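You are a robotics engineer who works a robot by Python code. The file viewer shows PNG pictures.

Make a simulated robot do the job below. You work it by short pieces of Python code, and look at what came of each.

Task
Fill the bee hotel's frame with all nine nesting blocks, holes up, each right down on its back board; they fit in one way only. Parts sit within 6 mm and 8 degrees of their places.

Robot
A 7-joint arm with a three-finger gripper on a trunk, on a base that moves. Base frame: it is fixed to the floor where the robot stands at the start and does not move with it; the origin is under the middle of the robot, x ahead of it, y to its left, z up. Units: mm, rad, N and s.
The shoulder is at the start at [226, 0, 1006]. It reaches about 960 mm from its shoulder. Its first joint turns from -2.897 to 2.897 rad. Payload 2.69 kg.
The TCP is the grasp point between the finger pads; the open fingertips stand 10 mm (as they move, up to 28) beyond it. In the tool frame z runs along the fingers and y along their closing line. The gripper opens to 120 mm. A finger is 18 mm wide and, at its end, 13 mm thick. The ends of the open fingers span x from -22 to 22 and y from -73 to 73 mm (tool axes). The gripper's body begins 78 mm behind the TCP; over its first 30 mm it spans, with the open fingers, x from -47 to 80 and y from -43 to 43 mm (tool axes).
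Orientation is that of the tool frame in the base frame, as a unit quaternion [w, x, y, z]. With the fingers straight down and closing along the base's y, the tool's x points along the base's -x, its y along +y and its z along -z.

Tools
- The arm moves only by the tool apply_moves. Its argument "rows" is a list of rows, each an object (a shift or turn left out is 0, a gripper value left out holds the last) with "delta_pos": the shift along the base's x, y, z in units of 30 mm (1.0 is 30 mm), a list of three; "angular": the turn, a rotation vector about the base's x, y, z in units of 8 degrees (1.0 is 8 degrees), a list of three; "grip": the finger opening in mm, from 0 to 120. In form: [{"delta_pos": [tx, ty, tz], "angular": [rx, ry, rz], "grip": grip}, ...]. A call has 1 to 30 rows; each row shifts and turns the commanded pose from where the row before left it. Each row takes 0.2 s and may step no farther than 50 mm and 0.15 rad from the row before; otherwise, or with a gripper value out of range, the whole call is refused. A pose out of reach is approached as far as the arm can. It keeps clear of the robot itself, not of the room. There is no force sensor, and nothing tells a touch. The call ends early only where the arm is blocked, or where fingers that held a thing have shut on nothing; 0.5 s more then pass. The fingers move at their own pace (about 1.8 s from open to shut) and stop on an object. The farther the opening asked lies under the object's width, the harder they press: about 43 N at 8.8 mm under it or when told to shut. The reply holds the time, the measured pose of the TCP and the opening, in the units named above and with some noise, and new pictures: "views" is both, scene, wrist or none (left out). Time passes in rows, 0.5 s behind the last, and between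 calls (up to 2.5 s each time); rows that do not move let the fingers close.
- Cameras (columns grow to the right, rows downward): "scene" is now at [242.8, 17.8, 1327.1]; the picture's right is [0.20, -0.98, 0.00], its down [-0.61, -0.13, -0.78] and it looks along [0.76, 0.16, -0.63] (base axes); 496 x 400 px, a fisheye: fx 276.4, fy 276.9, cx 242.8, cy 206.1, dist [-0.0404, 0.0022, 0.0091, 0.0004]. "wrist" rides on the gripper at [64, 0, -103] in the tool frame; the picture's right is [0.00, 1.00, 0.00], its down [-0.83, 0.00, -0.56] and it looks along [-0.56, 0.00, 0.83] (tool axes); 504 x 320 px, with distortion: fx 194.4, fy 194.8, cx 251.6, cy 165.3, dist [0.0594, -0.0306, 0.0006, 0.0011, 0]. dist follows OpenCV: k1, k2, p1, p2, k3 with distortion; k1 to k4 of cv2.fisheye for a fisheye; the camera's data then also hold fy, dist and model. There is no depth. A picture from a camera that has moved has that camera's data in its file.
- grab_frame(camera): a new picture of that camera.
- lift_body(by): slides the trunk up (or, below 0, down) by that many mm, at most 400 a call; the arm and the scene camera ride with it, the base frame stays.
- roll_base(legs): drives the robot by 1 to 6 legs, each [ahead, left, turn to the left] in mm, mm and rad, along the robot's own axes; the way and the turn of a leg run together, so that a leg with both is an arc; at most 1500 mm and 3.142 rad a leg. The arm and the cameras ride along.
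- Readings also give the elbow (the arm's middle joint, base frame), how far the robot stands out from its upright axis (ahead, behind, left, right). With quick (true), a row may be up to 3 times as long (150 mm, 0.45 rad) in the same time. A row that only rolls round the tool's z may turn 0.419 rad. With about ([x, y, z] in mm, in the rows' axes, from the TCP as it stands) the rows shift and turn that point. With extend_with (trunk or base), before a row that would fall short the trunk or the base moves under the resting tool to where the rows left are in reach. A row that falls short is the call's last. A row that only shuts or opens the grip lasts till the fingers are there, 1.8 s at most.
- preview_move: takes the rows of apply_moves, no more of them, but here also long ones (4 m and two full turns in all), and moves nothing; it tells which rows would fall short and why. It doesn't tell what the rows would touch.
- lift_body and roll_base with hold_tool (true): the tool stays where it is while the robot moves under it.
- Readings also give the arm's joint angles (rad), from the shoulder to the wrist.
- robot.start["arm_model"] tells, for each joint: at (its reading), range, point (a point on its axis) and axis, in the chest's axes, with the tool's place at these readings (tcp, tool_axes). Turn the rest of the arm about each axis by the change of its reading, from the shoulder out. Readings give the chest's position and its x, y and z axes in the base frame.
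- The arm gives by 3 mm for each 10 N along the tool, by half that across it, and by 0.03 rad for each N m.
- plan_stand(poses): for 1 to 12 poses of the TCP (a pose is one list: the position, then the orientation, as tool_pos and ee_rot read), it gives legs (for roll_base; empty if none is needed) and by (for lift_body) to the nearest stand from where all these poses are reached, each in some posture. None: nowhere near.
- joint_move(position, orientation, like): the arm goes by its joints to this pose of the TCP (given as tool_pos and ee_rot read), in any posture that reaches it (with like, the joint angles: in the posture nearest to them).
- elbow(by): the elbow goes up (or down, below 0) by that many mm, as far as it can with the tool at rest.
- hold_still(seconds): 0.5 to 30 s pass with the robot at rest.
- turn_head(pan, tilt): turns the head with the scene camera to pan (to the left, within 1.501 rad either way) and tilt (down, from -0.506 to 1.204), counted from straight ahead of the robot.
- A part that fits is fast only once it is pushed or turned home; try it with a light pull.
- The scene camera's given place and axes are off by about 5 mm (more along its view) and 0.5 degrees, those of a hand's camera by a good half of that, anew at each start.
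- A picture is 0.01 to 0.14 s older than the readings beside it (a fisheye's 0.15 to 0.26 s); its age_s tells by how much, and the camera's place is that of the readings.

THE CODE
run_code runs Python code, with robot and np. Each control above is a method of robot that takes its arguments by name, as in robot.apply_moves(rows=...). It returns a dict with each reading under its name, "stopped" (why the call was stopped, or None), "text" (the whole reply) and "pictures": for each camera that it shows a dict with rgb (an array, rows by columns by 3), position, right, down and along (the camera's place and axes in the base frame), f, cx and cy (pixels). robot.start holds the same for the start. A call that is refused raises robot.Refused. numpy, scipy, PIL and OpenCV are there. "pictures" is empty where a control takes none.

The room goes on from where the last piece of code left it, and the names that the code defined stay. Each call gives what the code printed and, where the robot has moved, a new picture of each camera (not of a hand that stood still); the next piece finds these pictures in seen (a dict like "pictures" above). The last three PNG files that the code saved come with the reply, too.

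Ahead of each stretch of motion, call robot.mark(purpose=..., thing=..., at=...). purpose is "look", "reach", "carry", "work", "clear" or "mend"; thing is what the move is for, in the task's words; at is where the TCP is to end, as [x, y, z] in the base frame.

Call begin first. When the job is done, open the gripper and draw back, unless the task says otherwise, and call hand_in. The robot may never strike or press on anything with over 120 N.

Request:
begin()

```text
The code runs in /workdir/runs/start0.
clock: 0.0
tool_pos: [439.4, 232.6, 1145.2]
ee_rot: [0.0, 0.0, 1.0, 0.0]
gripper_width: 119.8
joint angles: [0.356, 2.112, -0.843, 1.848, -0.777, 1.99, -1.262]
elbow: [514.1, -80.7, 1213.0]
trunk travel left (down, up): [-583.0, 30.0]
robot x, y, heading: [-0.5, 3.8, -0.0]
stands out: [588.0, 306.0, 314.0, 306.0]
chest position: [125.2, 0.4, 1006.8]
chest axes: [[1.0, 0.0, 0.0], [0.0, 1.0, 0.0], [0.0, 0.0, 1.0]]
head pan, tilt: [0.202, 0.677]
at 0 s; pictures: scene, wrist
```

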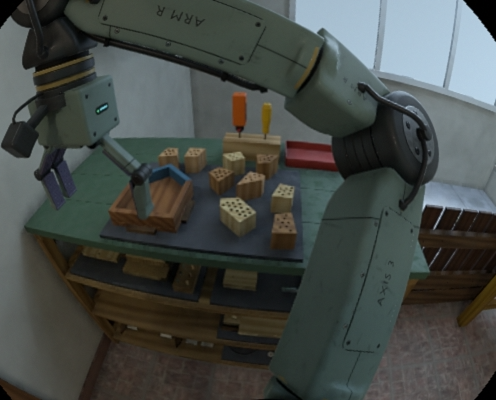

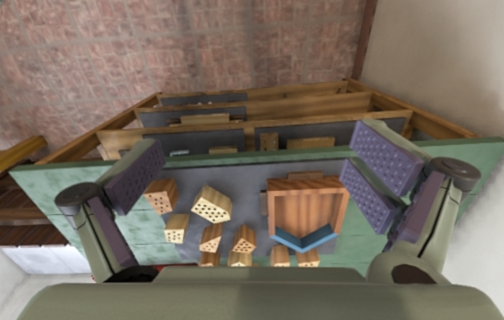

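```python
import cv2, json
from PIL import Image
s=robot.start
for k,v in s.items():
    if k not in('pictures','text'): print(k,v)
for c,p in s['pictures'].items():
    print(c,{k:v for k,v in p.items() if k!='rgb'})
def up(img,box,f,name):
    x0,y0,x1,y1=box
    im=cv2.resize(np.ascontiguousarray(img[y0:y1,x0:x1]),None,fx=f,fy=f,interpolation=cv2.INTER_CUBIC)
    Image.fromarray(np.clip(im,0,255).astype(np.uint8)).save(name)
up(s['pictures']['scene']['rgb'],(90,120,330,280),6,'a.png')
up(s['pictures']['wrist']['rgb'],(130,150,370,280),6,'b.png')
```

```text
stopped None
clock 0.0
tool_pos [439.4, 232.6, 1145.2]
ee_rot [0.0, 0.0, 1.0, 0.0]
gripper_width 119.8
joint angles [0.356, 2.112, -0.843, 1.848, -0.777, 1.99, -1.262]
elbow [514.1, -80.7, 1213.0]
trunk travel left (down, up) [-583.0, 30.0]
robot x, y, heading [-0.5, 3.8, -0.0]
stands out [588.0, 306.0, 314.0, 306.0]
chest position [125.2, 0.4, 1006.8]
chest axes [[1.0, 0.0, 0.0], [0.0, 1.0, 0.0], [0.0, 0.0, 1.0]]
head pan, tilt [0.202, 0.677]
arm_model {'at': [0.35587, 2.1115, -0.84352, 1.84813, -0.77702, 1.98985, -1.26152], 'range': [[-2.86234, 2.86234], [-1.15192, 2.16421], [-2.56563, 2.56563], [0.03491, 2.56563], [-2.86234, 2.86234], [-2.00713, 2.00713], [-3.00197, 3.00197]], 'point': [[100.0, 0.0, 100.0], [100.0, 0.0, 0.0], [186.8, -32.3, 55.6], [387.2, -78.6, 205.4], [381.8, 19.4, 275.3], [313.7, 232.3, 375.0], [313.7, 232.3, 305.0]], 'axis': [[0.0, 0.0, -1.0], [-0.3484, -0.9374, 0.0], [0.8037, -0.2987, 0.5147], [-0.592, -0.4893, 0.6404], [-0.2782, 0.8699, 0.4074], [-0.9525, -0.3047, 0.0], [-0.0002, 0.0005, -1.0]], 'slides': [False, False, False, False, False, False, False], 'tcp': [313.7, 232.4, 139.6], 'tool_axes': [[-1.0, -0.0002, 0.0002], [-0.0002, 1.0, 0.0005], [-0.0002, 0.0005, -1.0]]}
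scene {'position': array([ 242.8,   17.8, 1327.1]), 'right': array([ 0.2016, -0.9795,  0.    ]), 'down': array([-0.6132, -0.1262, -0.7798]), 'along': array([ 0.7638,  0.1572, -0.6261]), 'f': 276.4, 'cx': 242.8, 'cy': 206.1, 'fy': 276.9, 'dist': array([-0.0404,  0.0022,  0.0091,  0.0004]), 'model': 'fisheye', 'age_s': 0.186}
wrist {'position': array([ 374.7,  231.5, 1249.6]), 'right': array([-5.4e-03,  1.0e+00,  2.0e-04]), 'down': array([0.8303, 0.0044, 0.5573]), 'along': array([ 0.5573,  0.0032, -0.8303]), 'f': 194.4, 'cx': 251.6, 'cy': 165.3, 'fy': 194.8, 'dist': array([ 0.0594, -0.0306,  0.0006,  0.0011,  0.    ]), 'model': 'radial', 'age_s': 0.04}
at 0 s; pictures: a.png, b.png
```

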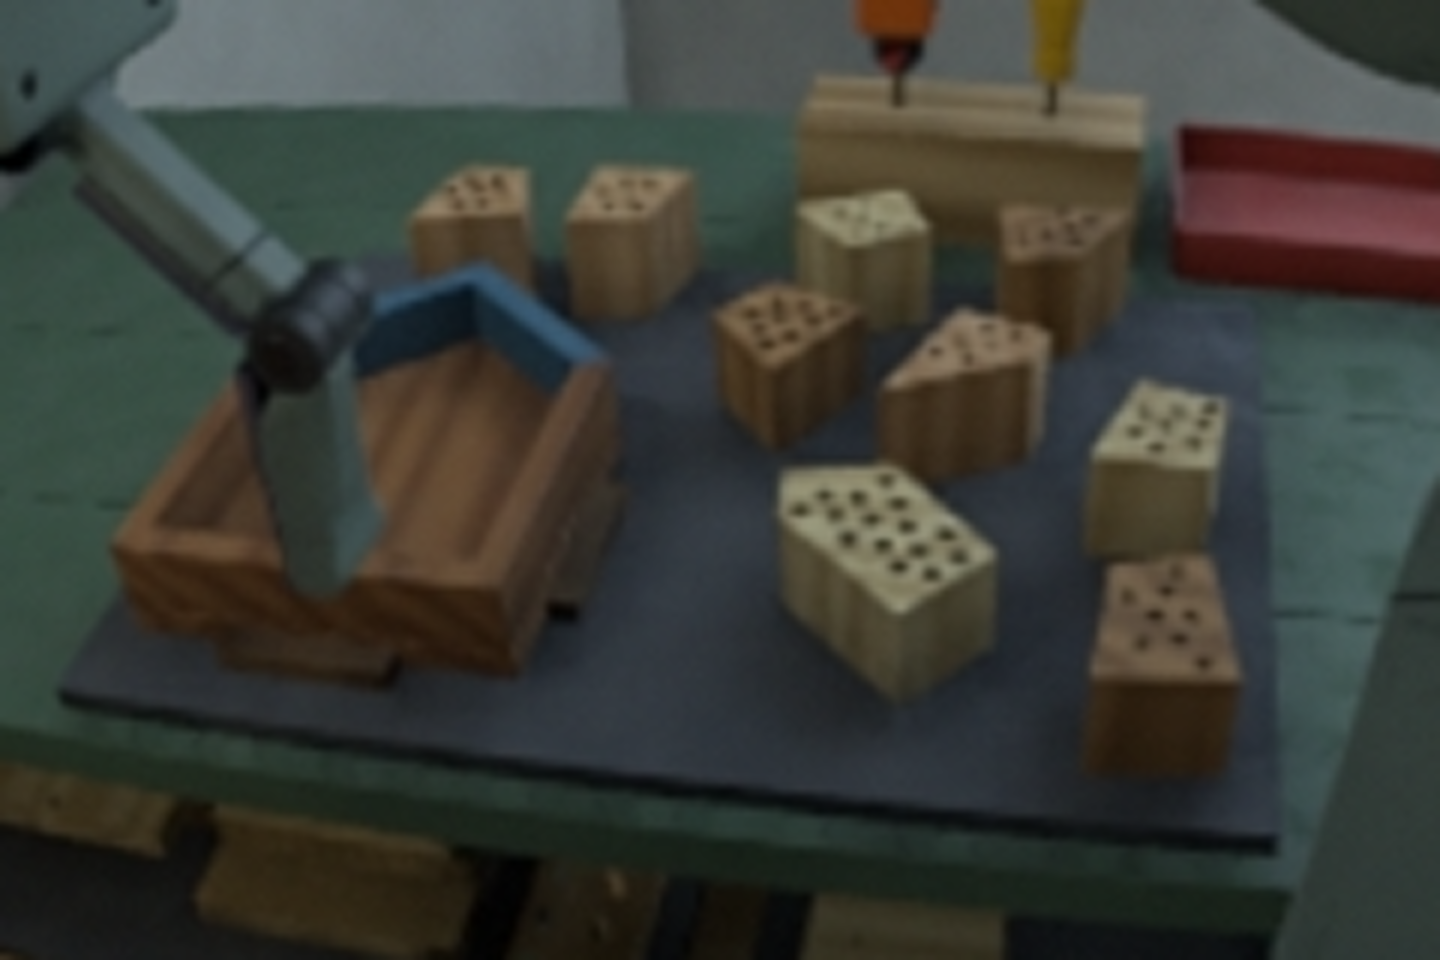

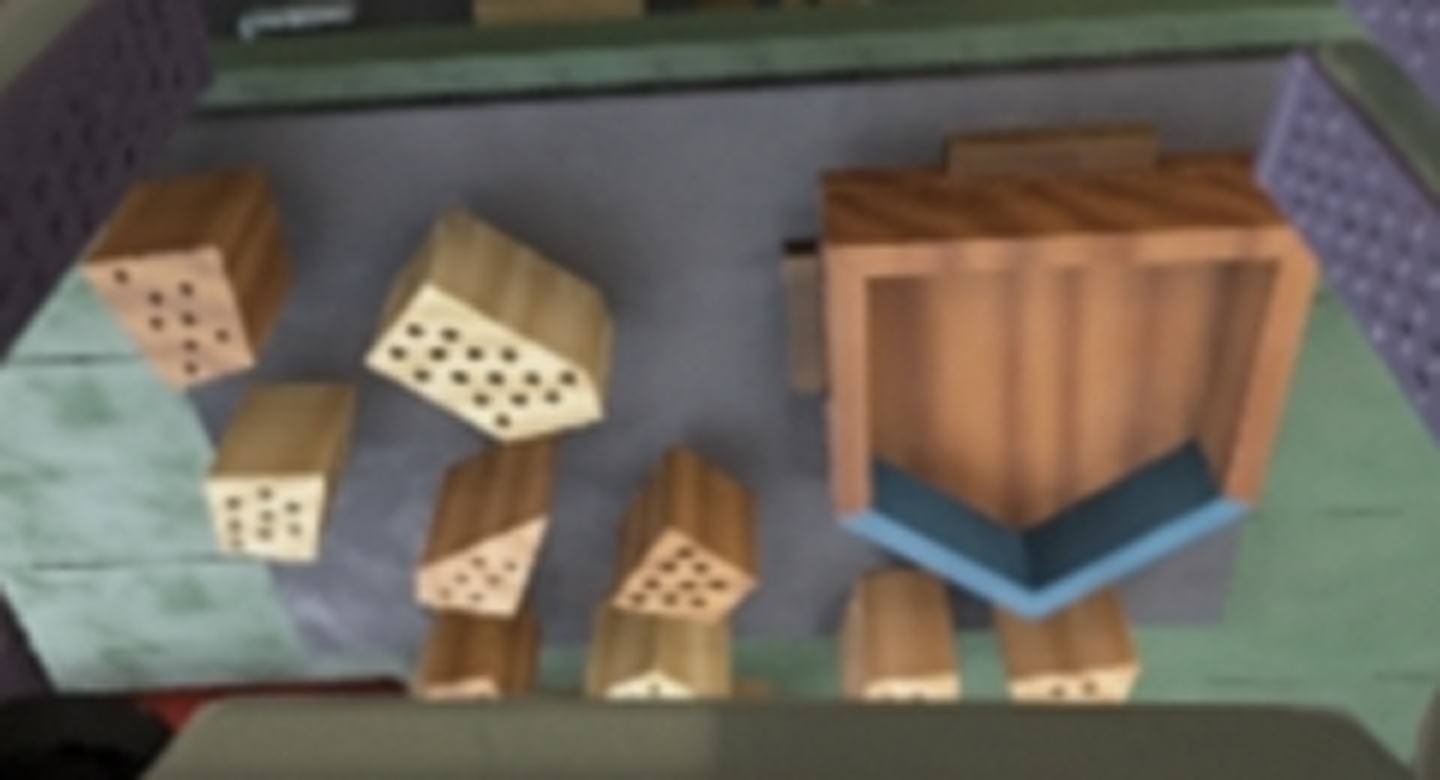

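```python
def camK(p): return np.array([[p['f'],0,p['cx']],[0,p['fy'],p['cy']],[0,0,1.]])
def camR(p):
    M=np.array([p['right'],p['down'],p['along']],float).T
    u,_,vt=np.linalg.svd(M); return u@vt
def rays(p,uv):
    uv=np.array(uv,float).reshape(-1,1,2)
    if p['model']=='fisheye': n=cv2.fisheye.undistortPoints(uv,camK(p),np.array(p['dist'],float))
    else: n=cv2.undistortPointsIter(uv,camK(p),np.array(p['dist'],float),None,None,(3,100,1e-9))
    n=n.reshape(-1,2); d=np.c_[n,np.ones(len(n))]@camR(p).T
    return d/np.linalg.norm(d,axis=1)[:,None]
def proj(p,X):
    X=np.array(X,float).reshape(-1,3); c=(X-p['position'])@camR(p)
    x=c[:,0]/c[:,2]; y=c[:,1]/c[:,2]; r2=x*x+y*y; k=p['dist']
    if p['model']=='fisheye':
        r=np.sqrt(r2)+1e-12; t=np.arctan(r); td=t*(1+k[0]*t**2+k[1]*t**4+k[2]*t**6+k[3]*t**8); xd=x*td/r; yd=y*td/r
    else:
        f=1+k[0]*r2+k[1]*r2**2+k[4]*r2**3
        xd=x*f+2*k[2]*x*y+k[3]*(r2+2*x*x); yd=y*f+k[2]*(r2+2*y*y)+2*k[3]*x*y
    return np.c_[xd*p['f']+p['cx'],yd*p['fy']+p['cy']]
def onz(p,uv,z):
    d=rays(p,uv); o=np.array(p['position']); return o+d*((z-o[2])/d[:,2])[:,None]
def tri(obs):
    A=np.zeros((3,3));b=np.zeros(3)
    for p,uv in obs:
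        d=rays(p,uv)[0]; M=np.eye(3)-np.outer(d,d); A+=M; b+=M@p['position']
    X=np.linalg.solve(A,b)
    return X,[np.round(proj(p,X)[0]-uv,1) for p,uv in obs]
def avg(cam,n=12):
    ps=[robot.grab_frame(camera=cam)['pictures'][cam] for i in range(n)]
    q=dict(ps[0]); q['rgb']=np.mean([p['rgb'].astype(float) for p in ps],0).astype(np.float32)
    for k in('position','right','down','along'): q[k]=np.mean([p[k] for p in ps],0)
    return q
r=robot.grab_frame(camera='scene'); print(r['text']); print(r.keys())
S0=avg('scene'); W0=avg('wrist')
print(S0['position'],W0['position'],W0['along'])
def A(x,y): return np.array([90+(x+.5)/6-.5,120+(y+.5)/6-.5])
def B(x,y): return np.array([130+(x+.5)/6-.5,150+(y+.5)/6-.5])
for n,a,b in [('big top near',(897,612),(428,285)),('big top r',(997,551),(364,359)),('big bot',(900,705),(457,205)),('brown tl',(1091,677),(219,248)),('brown tr',(1240,682),(86,263)),('brown bl',(1085,775),(263,171)),('frame near r top',(503,582),(826,248)),('frame nr bot',(519,677),(822,172)),('apex out',(478,262),(1033,618)),('apex floor',(472,341),(1024,531)),('mid',(773,366),(672,528))]:
    print(n,tri([(S0,A(*a)),(W0,B(*b))]))
up(S0['rgb']*1.7,(90,120,330,280),6,'a.png')
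```

```text
taken
dict_keys(['stopped', 'text', 'taken', 'pictures'])
[ 242.8   17.8 1327.1] [ 374.7  231.5 1249.6] [ 0.5573  0.0032 -0.8303]
big top near (array([684.73518011, 117.23839795, 919.33673496]), [array([-0.1,  0.2]), array([-0. ,  0.2])])
big top r (array([723.93823211,  86.81436035, 920.68426281]), [array([-0.1,  0.4]), array([-0.1,  0.4])])
big bot (array([688.59772247, 117.40774865, 866.98680633]), [array([-0.1,  0.2]), array([-0. ,  0.2])])
brown tl (array([666.29177106,  42.83682634, 918.48851234]), [array([ 0., -0.]), array([ 0., -0.])])
brown tr (array([677.27589961, -10.39539585, 914.76635537]), [array([-0. ,  0.1]), array([-0. ,  0.1])])
brown bl (array([669.09604304,  41.23562218, 866.20364849]), [array([ 0.2, -0.6]), array([ 0.2, -0.6])])
frame near r top (array([665.97861013, 267.66842523, 921.05747579]), [array([-0.3,  0.7]), array([-0.2,  0.8])])
frame nr bot (array([667.85721154, 269.89479227, 870.25868185]), [array([-0.1,  0.1]), array([-0. ,  0.2])])
apex out (array([885.46994371, 374.83145442, 927.06342244]), [array([-0. ,  0.3]), array([0. , 0.3])])
apex floor (array([867.98984292, 375.66519638, 892.22801353]), [array([ 0. , -0.1]), array([-0. , -0.1])])
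mid (array([834.70399744, 206.69413236, 917.60819747]), [array([-0.1,  0.4]), array([-0. ,  0.4])])
at 0 s; pictures: a.png
```

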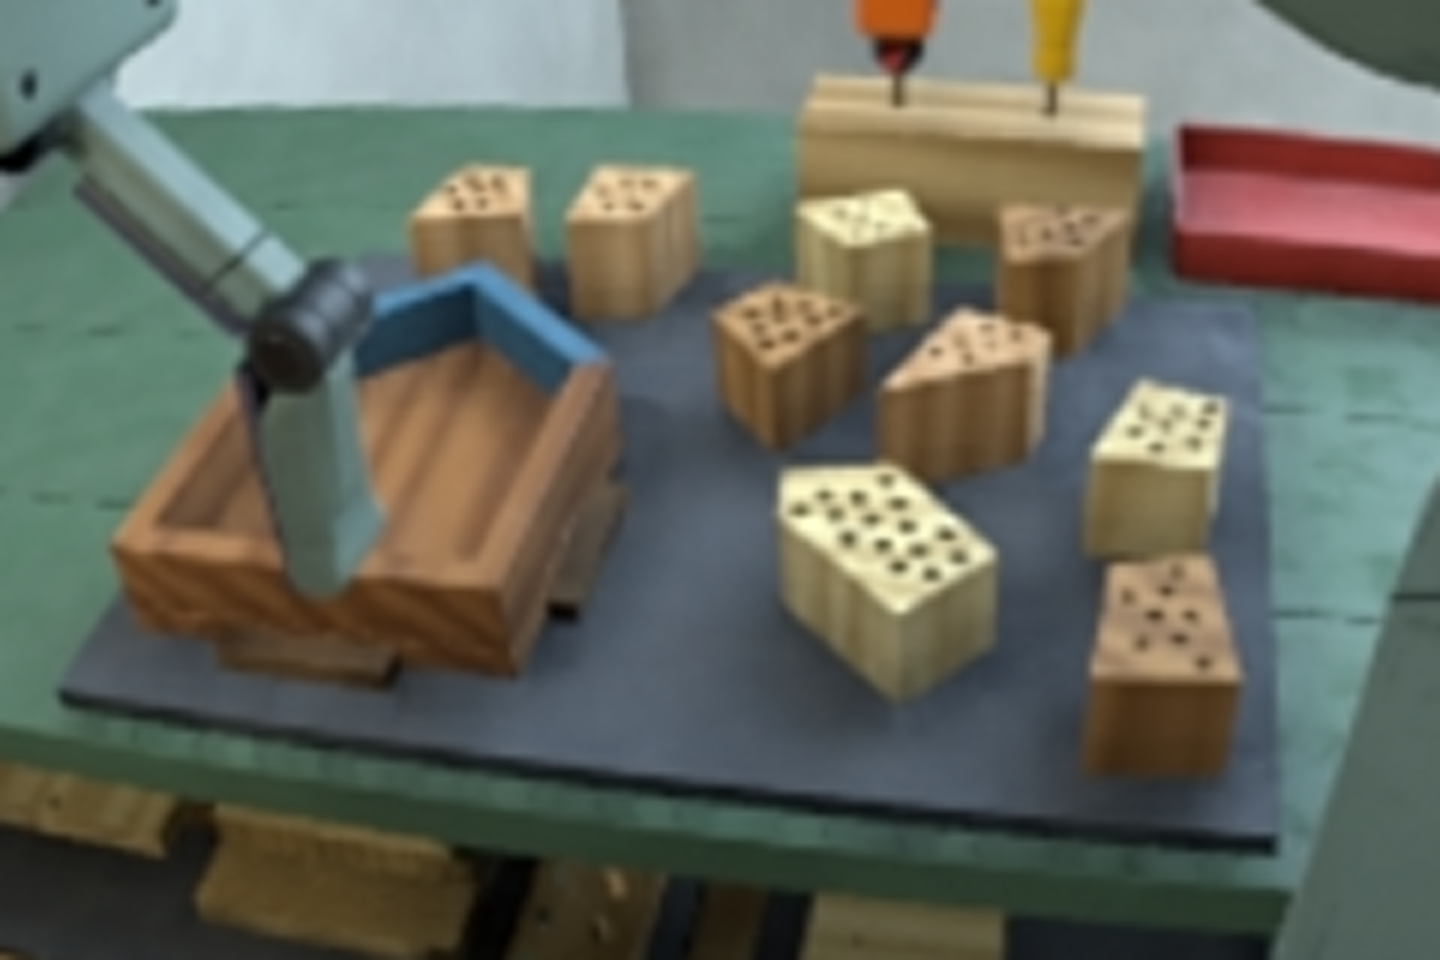

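```python
def ortho(p,z,xr,yr,s=3,gain=1,grid=50):
    # up = +x, left=+y
    xs=xr[1]-(np.arange(int((xr[1]-xr[0])*s))+.5)/s; ys=yr[1]-(np.arange(int((yr[1]-yr[0])*s))+.5)/s
    X,Y=np.meshgrid(xs,ys,indexing='ij')
    P=np.c_[X.ravel(),Y.ravel(),np.full(X.size,z)]
    uv=proj(p,P)
    c=(P-p['position'])@camR(p); bad=(c[:,2]<1)|(np.hypot(c[:,0],c[:,1])>1.7*c[:,2]); uv[bad]=-10
    uv=uv.reshape(*X.shape,2).astype(np.float32)
    im=cv2.remap(p['rgb'].astype(np.float32),uv[...,0],uv[...,1],cv2.INTER_CUBIC)
    im=np.ascontiguousarray(np.clip(im*gain,0,255).astype(np.uint8))
    if grid:
        for x in range(int(np.ceil(xr[0]/grid))*grid,int(xr[1]),grid):
            r=int((xr[1]-x)*s); cv2.line(im,(0,r),(12,r),(255,255,0),1); cv2.putText(im,str(x),(14,r+4),0,.4,(255,255,0),1)
        for y in range(int(np.ceil(yr[0]/grid))*grid,int(yr[1]),grid):
            c=int((yr[1]-y)*s); cv2.line(im,(c,0),(c,12),(255,255,0),1); cv2.putText(im,str(y),(c-10,24),0,.4,(255,255,0),1)
    return im
def sv(im,n): Image.fromarray(np.clip(im,0,255).astype(np.uint8)).save(n)
sv(ortho(S0,918,(620,1060),(-50,500),3,1.7),'a.png')
sv(ortho(W0,918,(620,1060),(-50,500),3,1),'b.png')
```

```text
at 0 s; pictures: a.png, b.png
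```

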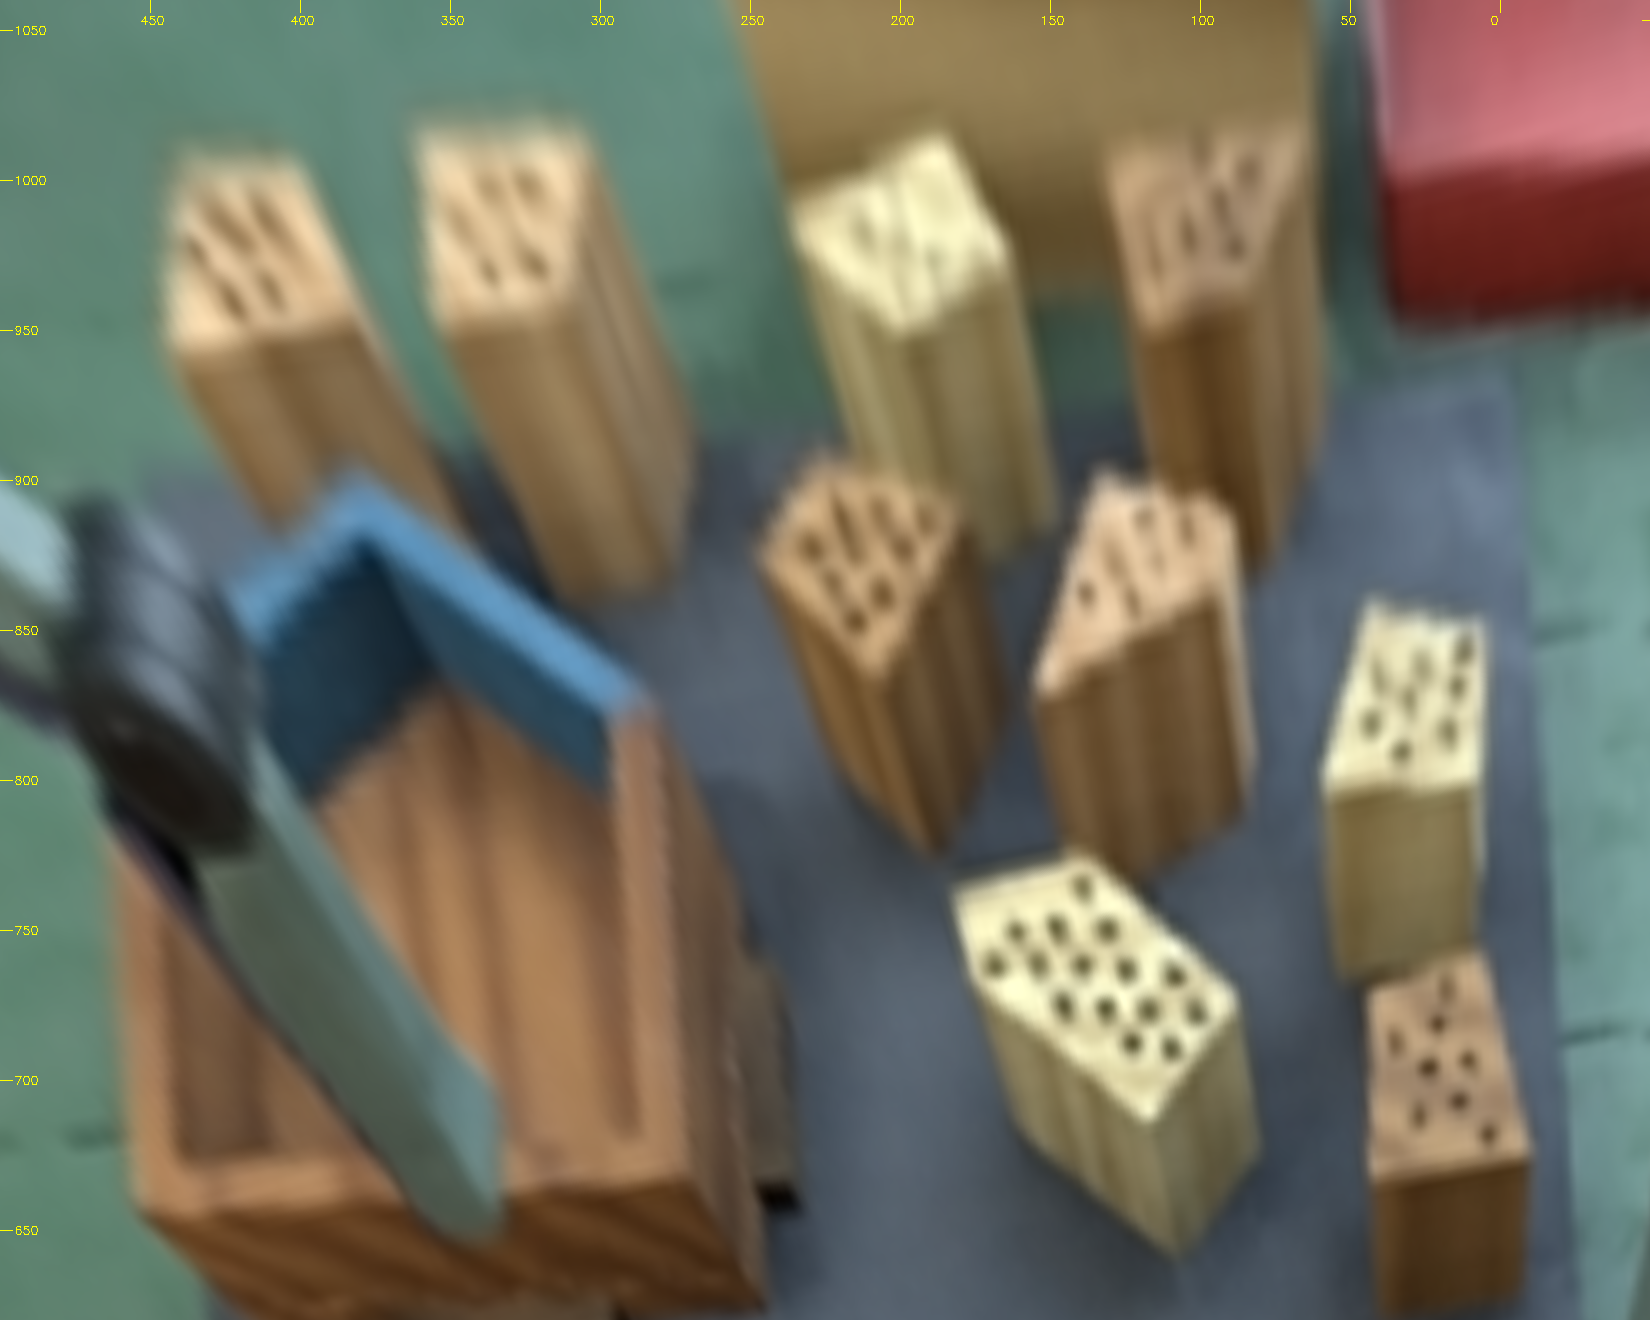

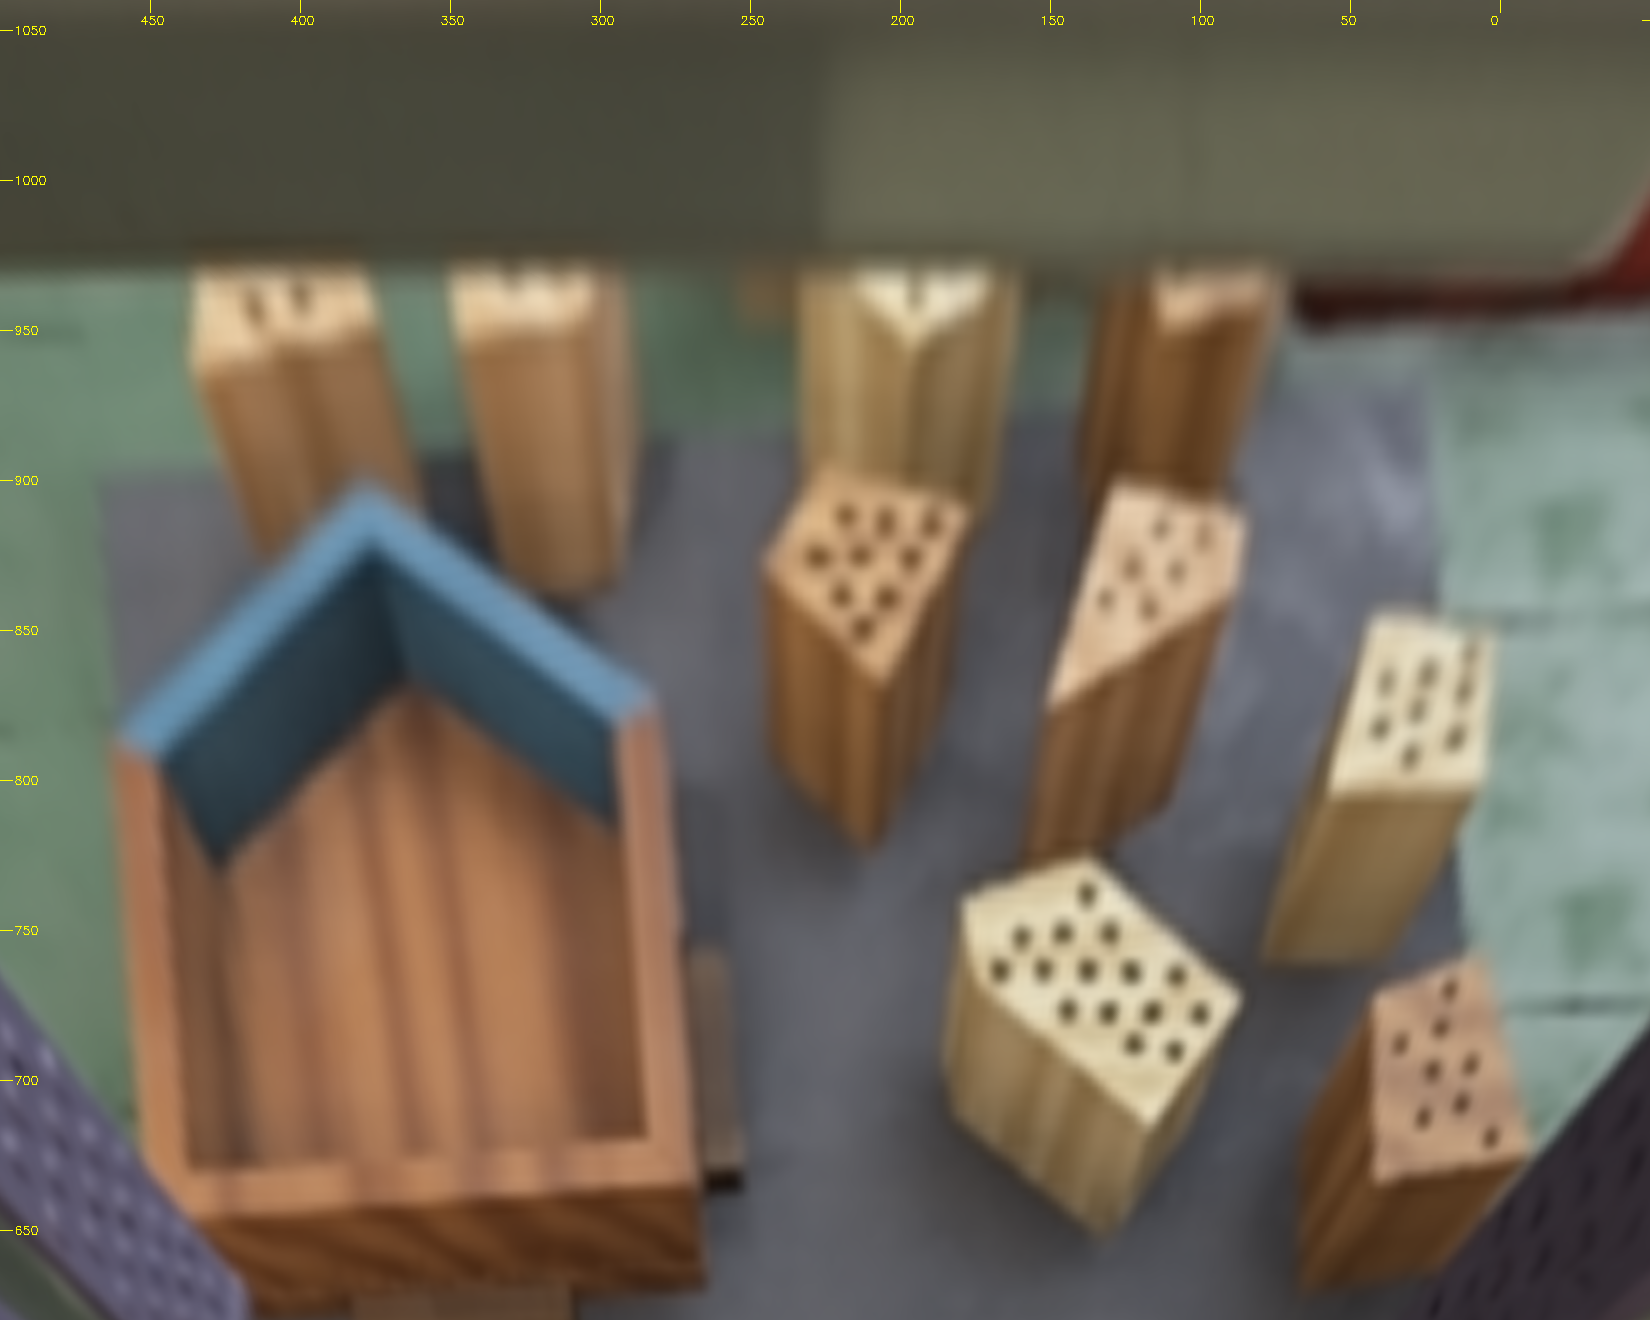

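```python
print(onz(S0,[A(10,727),A(500,812),A(1280,890),(25,227),(428,268)],862).round())
print(onz(W0,[B(220,78),B(720,52),B(1340,8),(9,171),(500,139)],862).round())
poses=[[980,412,905,0,0,1,0],[985,95,905,0,0,1,0],[700,15,905,0,0,1,0],[690,420,930,0,0,1,0],[980,412,1030,0,0,1,0]]
print(robot.plan_stand(poses=poses)['text'])
from scipy.spatial.transform import Rotation as Ro
am=s['arm_model']
pts=np.array(am['point']); print([np.linalg.norm(pts[i+1]-pts[i]).round(1) for i in range(6)], np.linalg.norm(pts[3]-pts[1]), np.linalg.norm(pts[5]-pts[3]))
up(S0['rgb']*1.5,(0,0,496,400),3,'a.png'); up(W0['rgb'],(0,0,504,320),3,'b.png')
```

```text
[[ 590.  491.  862.]
 [ 605.  254.  862.]
 [ 627.  -36.  862.]
 [ 567.  790.  862.]
 [ 663. -365.  862.]]
[[ 628.   32.  862.]
 [ 615.  228.  862.]
 [ 595.  461.  862.]
 [ 654. -351.  862.]
 [ 563.  769.  862.]]
legs: [[300.0, 150.0, 0.0], [0.0, 0.0, 0.262]]
by: 0.0
[np.float64(100.0), np.float64(108.0), np.float64(254.4), np.float64(120.5), np.float64(244.8), np.float64(70.0)] 361.73327190071967 361.6976914496414
at 0 s; pictures: scene, wrist, a.png, b.png
```

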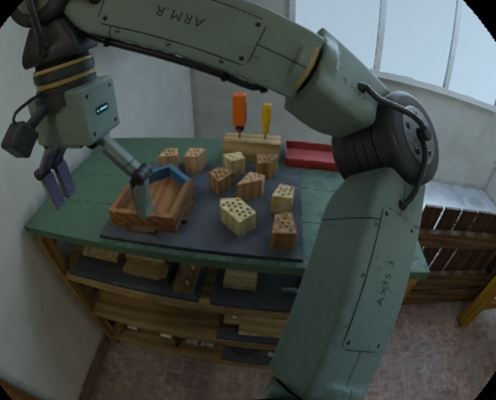

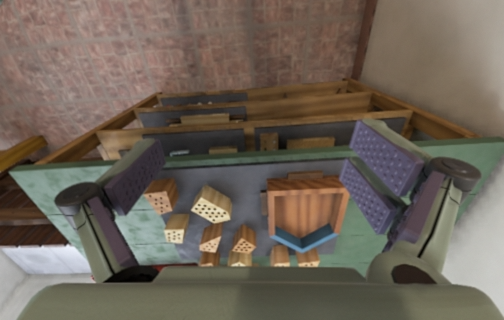

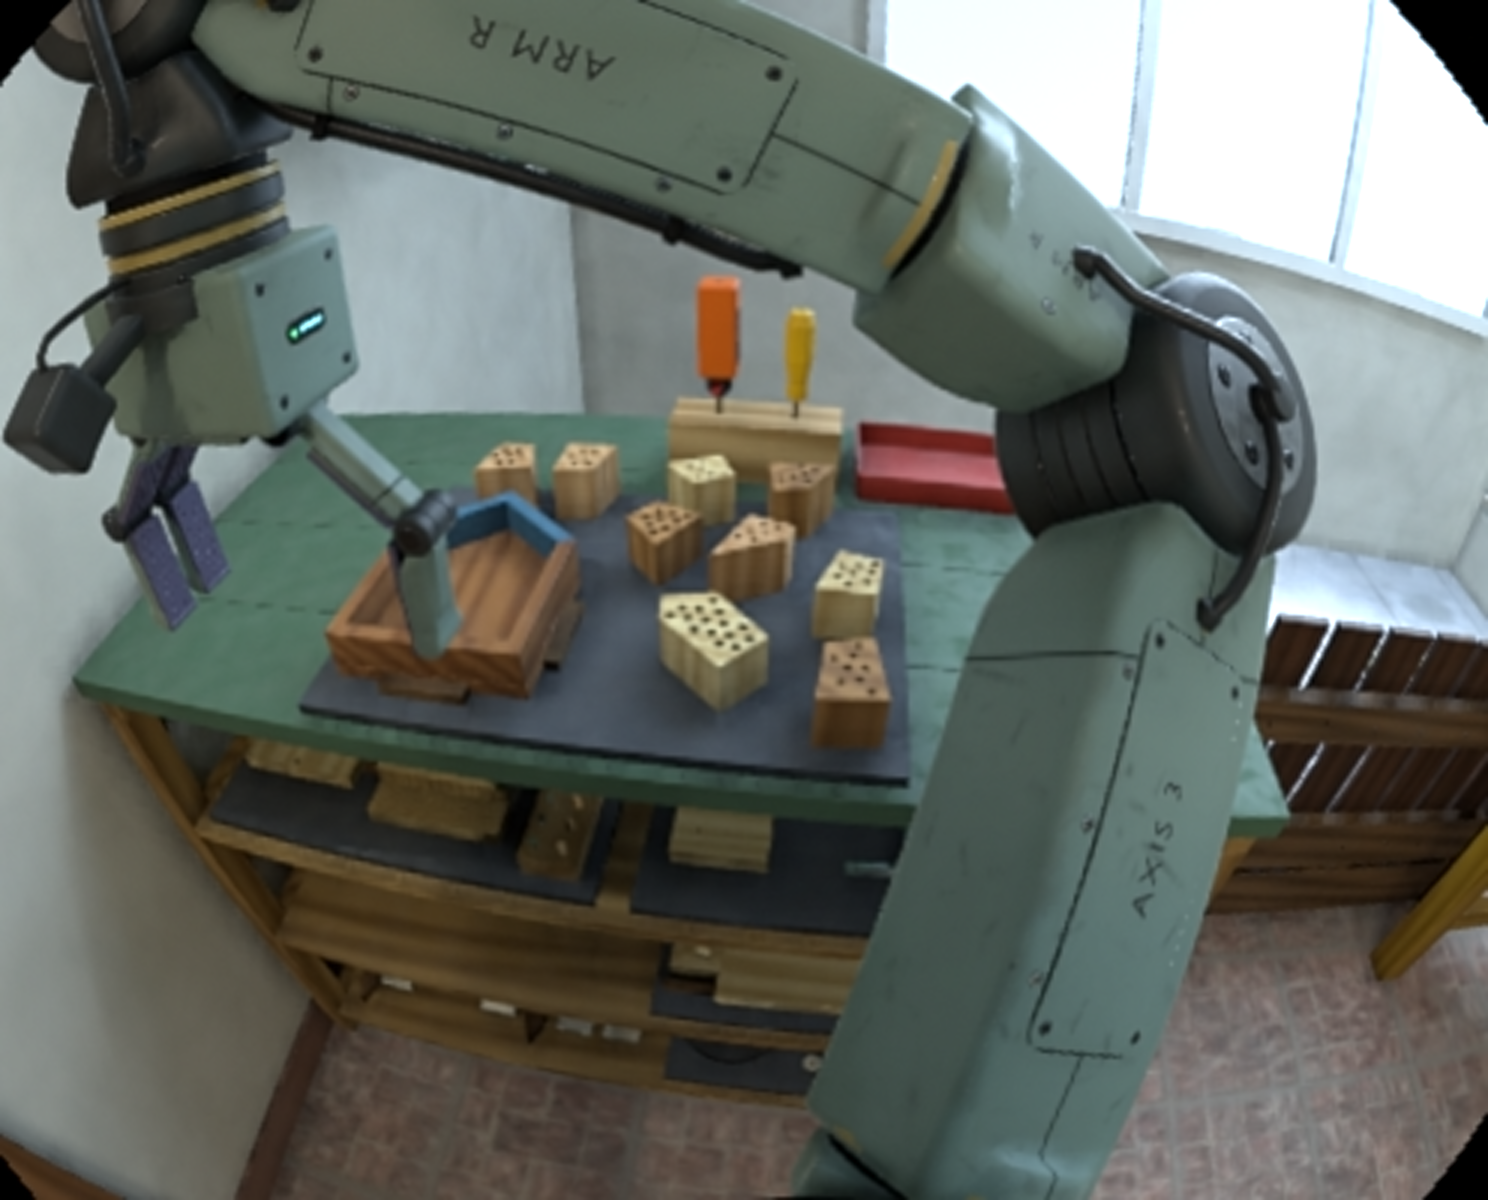

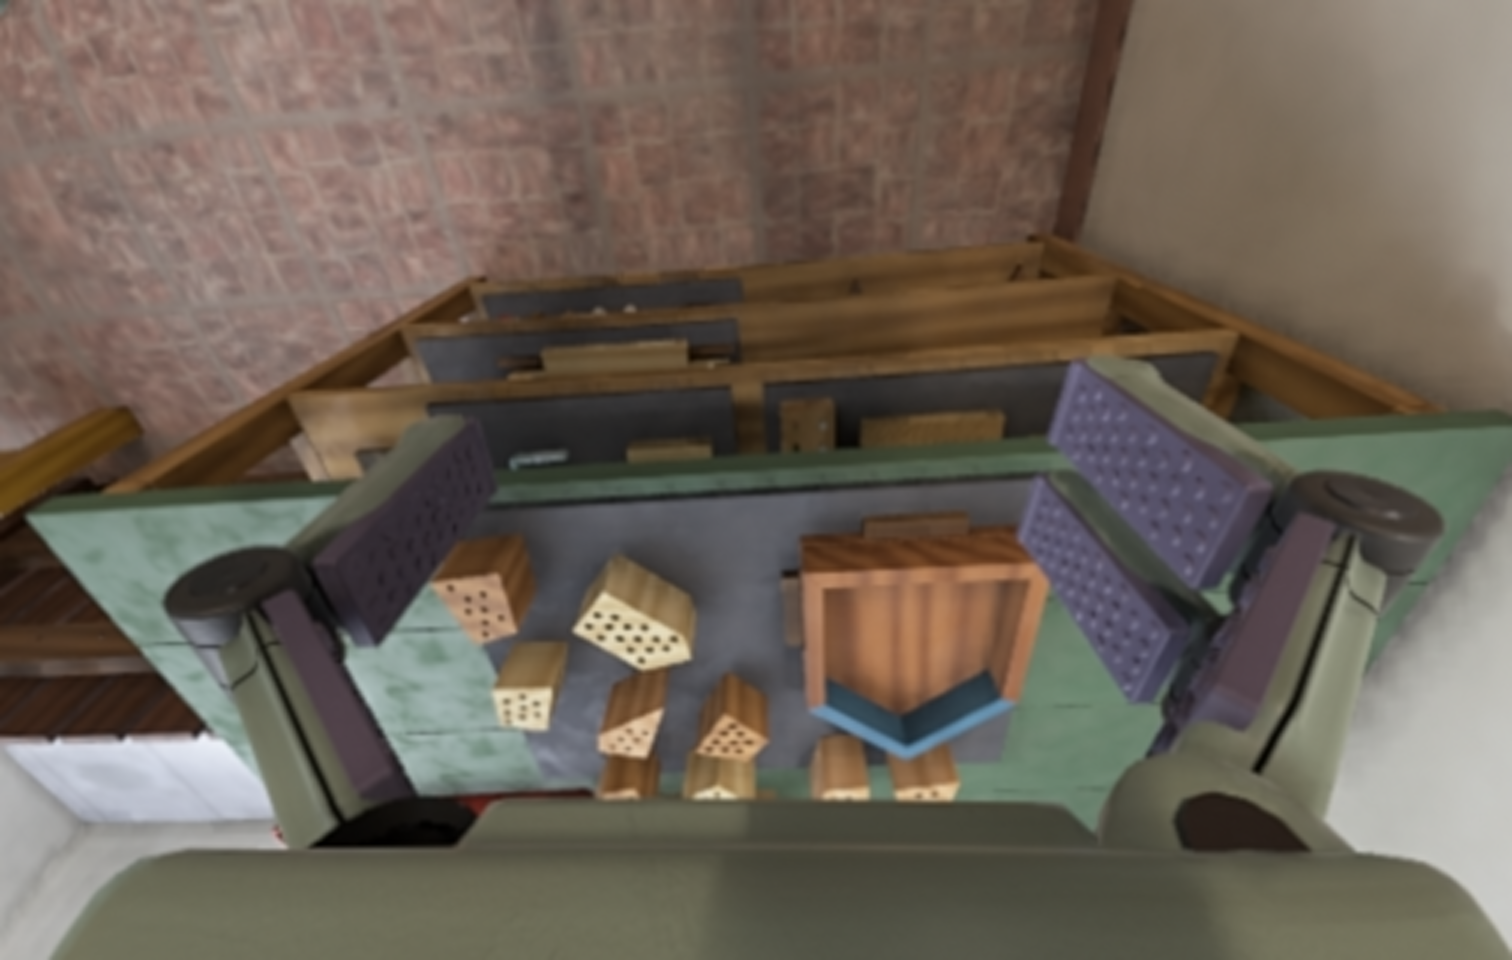

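```python
from scipy.optimize import least_squares, minimize
q0=np.array(am['at']); AX=np.array(am['axis']); AX/=np.linalg.norm(AX,axis=1)[:,None]; PT=np.array(am['point']); RG=np.array(am['range'])
def fk(q):
    R=np.eye(3); t=np.zeros(3); J=[]
    for i in range(7):
        J.append(R@PT[i]+t)
        Ri=Ro.from_rotvec(AX[i]*(q[i]-q0[i])).as_matrix()
        t=t+R@(PT[i]-Ri@PT[i]); R=R@Ri
    return R@am['tcp']+t, R@np.array(am['tool_axes']).T, np.array(J)
R0=np.diag([-1.,1,-1])
def Rz(deg): return Ro.from_euler('z',deg,degrees=True).as_matrix()
def best_margin(p,qi=None):
    def eq(v):
        t,R,_=fk(np.r_[v[:6],q0[6]]); return np.r_[(t-p)/200,R[:2,2]]
    def ineq(v): return np.r_[v[:6]-RG[:6,0]-v[6],RG[:6,1]-v[:6]-v[6], v[3]-0.3-v[6]]
    r=minimize(lambda v:-v[6],np.r_[q0[:6],0],constraints=[{'type':'eq','fun':eq},{'type':'ineq','fun':ineq}],method='SLSQP',options={'maxiter':60})
    return (r.x[6] if np.abs(eq(r.x)).max()<1e-2 else -9), r.x[:6]
T=[[980,412,915],[980,412,1010],[985,95,1010],[700,15,915],[700,15,1010],[700,310,935],[700,310,1010],[690,420,1010],[730,130,915],[730,130,1010]]
for bx in (140,180,220):
  for by in (100,180,260):
    print(bx,by,[round(best_margin(np.array(t)-[bx+125.2,by,1006.8])[0],2) for t in T])
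```

```text
140 100 [np.float64(0.32), -9, np.float64(0.19), np.float64(0.32), np.float64(0.23), np.float64(0.32), np.float64(0.22), np.float64(0.21), np.float64(0.35), np.float64(0.22)]
140 180 [np.float64(0.32), np.float64(0.19), np.float64(0.19), np.float64(0.35), np.float64(0.22), np.float64(0.32), np.float64(0.22), np.float64(0.22), np.float64(0.35), np.float64(0.22)]
140 260 [np.float64(0.33), np.float64(0.19), np.float64(0.19), np.float64(0.34), np.float64(0.22), np.float64(0.32), np.float64(0.23), np.float64(0.22), np.float64(0.34), np.float64(0.22)]
180 100 [np.float64(0.32), np.float64(0.19), np.float64(0.2), np.float64(0.2), np.float64(0.23), np.float64(0.32), np.float64(0.22), np.float64(0.22), np.float64(0.26), np.float64(0.23)]
180 180 [np.float64(0.33), np.float64(0.19), np.float64(0.2), np.float64(0.29), np.float64(0.23), np.float64(0.27), np.float64(0.23), np.float64(0.22), np.float64(0.27), np.float64(0.23)]
180 260 [np.float64(0.33), np.float64(0.2), np.float64(0.2), np.float64(-1.86), np.float64(0.22), np.float64(0.21), np.float64(0.23), np.float64(0.23), np.float64(0.33), np.float64(0.23)]
220 100 [np.float64(0.33), np.float64(0.19), np.float64(0.2), np.float64(0.1), np.float64(0.24), np.float64(0.3), np.float64(0.23), np.float64(0.22), np.float64(0.15), np.float64(0.24)]
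220 180 [np.float64(0.33), np.float64(0.2), np.float64(0.2), np.float64(0.19), np.float64(0.23), np.float64(0.17), np.float64(0.24), np.float64(0.23), np.float64(0.15), np.float64(0.24)]
220 260 [np.float64(0.33), np.float64(0.2), np.float64(0.2), np.float64(-1.8), np.float64(0.23), np.float64(0.1), np.float64(0.24), np.float64(0.23), np.float64(0.22), np.float64(0.23)]
at 0 s; pictures: none, as the robot has not moved
```

```python
for uv in [(2,381),(30,398),(80,398),(105,340)]:
    print(uv,rays(S0,uv).round(2),onz(S0,uv,0).round(),onz(S0,uv,750).round())
print(onz(W0,[(0,0),(250,0),(368,0),(350,78)],0).round(), onz(W0,[(503,0)],750).round())
```

```text
(2, 381) [[-0.13  0.71 -0.69]] [[-1.000e+00  1.392e+03  0.000e+00]] [[137. 615. 750.]]
(30, 398) [[-0.12  0.64 -0.76]] [[  30. 1136.    0.]] [[150. 504. 750.]]
(80, 398) [[-0.03  0.53 -0.85]] [[200. 840.   0.]] [[224. 375. 750.]]
(105, 340) [[ 0.21  0.52 -0.83]] [[577. 850.   0.]] [[388. 380. 750.]]
[[  180. -1088.     0.]
 [  249.   223.     0.]
 [  248.   794.     0.]
 [  595.   809.     0.]] [[299. 746. 750.]]
at 0 s; pictures: none, as the robot has not moved
```

```python
robot.mark(purpose='reach',thing='nesting blocks',at=[609,403,1145])
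r=robot.roll_base(legs=[[170,170,0]]); print(r['text'])
S1=avg('scene'); W1=avg('wrist')
```

```text
clock: 2.2
tool_pos: [607.8, 400.5, 1145.4]
ee_rot: [0.0, 0.001, 1.0, 0.0]
gripper_width: 119.8
joint angles: [0.356, 2.112, -0.843, 1.848, -0.777, 1.99, -1.262]
elbow: [683.2, 88.7, 1211.8]
trunk travel left (down, up): [-583.0, 30.0]
robot x, y, heading: [169.8, 165.7, -0.004]
stands out: [588.0, 306.0, 314.0, 306.0]
chest position: [294.6, 167.9, 1005.7]
chest axes: [[1.0, -0.0012, -0.0002], [0.0012, 1.0, -0.0001], [0.0002, 0.0001, 1.0]]
head pan, tilt: [0.202, 0.677]
at 2 s; pictures: scene, wrist
```

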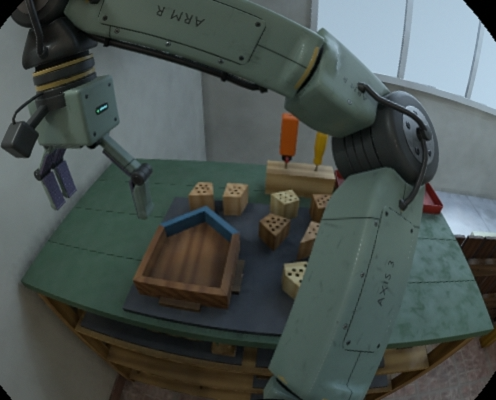

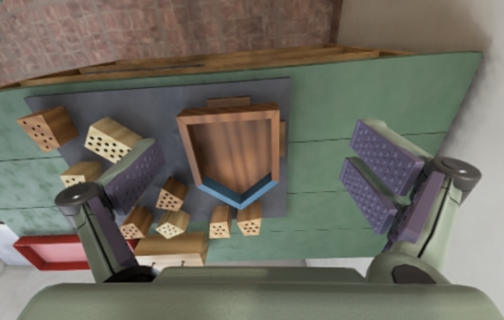

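```python
print(S1['position'],W1['position'],W1['along'],W1['right'])
sv(ortho(S1,918,(620,1060),(-50,500),3,1.7),'a.png')
sv(ortho(W1,918,(620,1060),(-50,500),3,1),'b.png')
```

```text
[ 411.8  186.1 1327. ] [ 545.   398.4 1250. ] [ 0.5562  0.0014 -0.831 ] [-2.2e-03  1.0e+00  1.0e-04]
at 2 s; pictures: a.png, b.png
```

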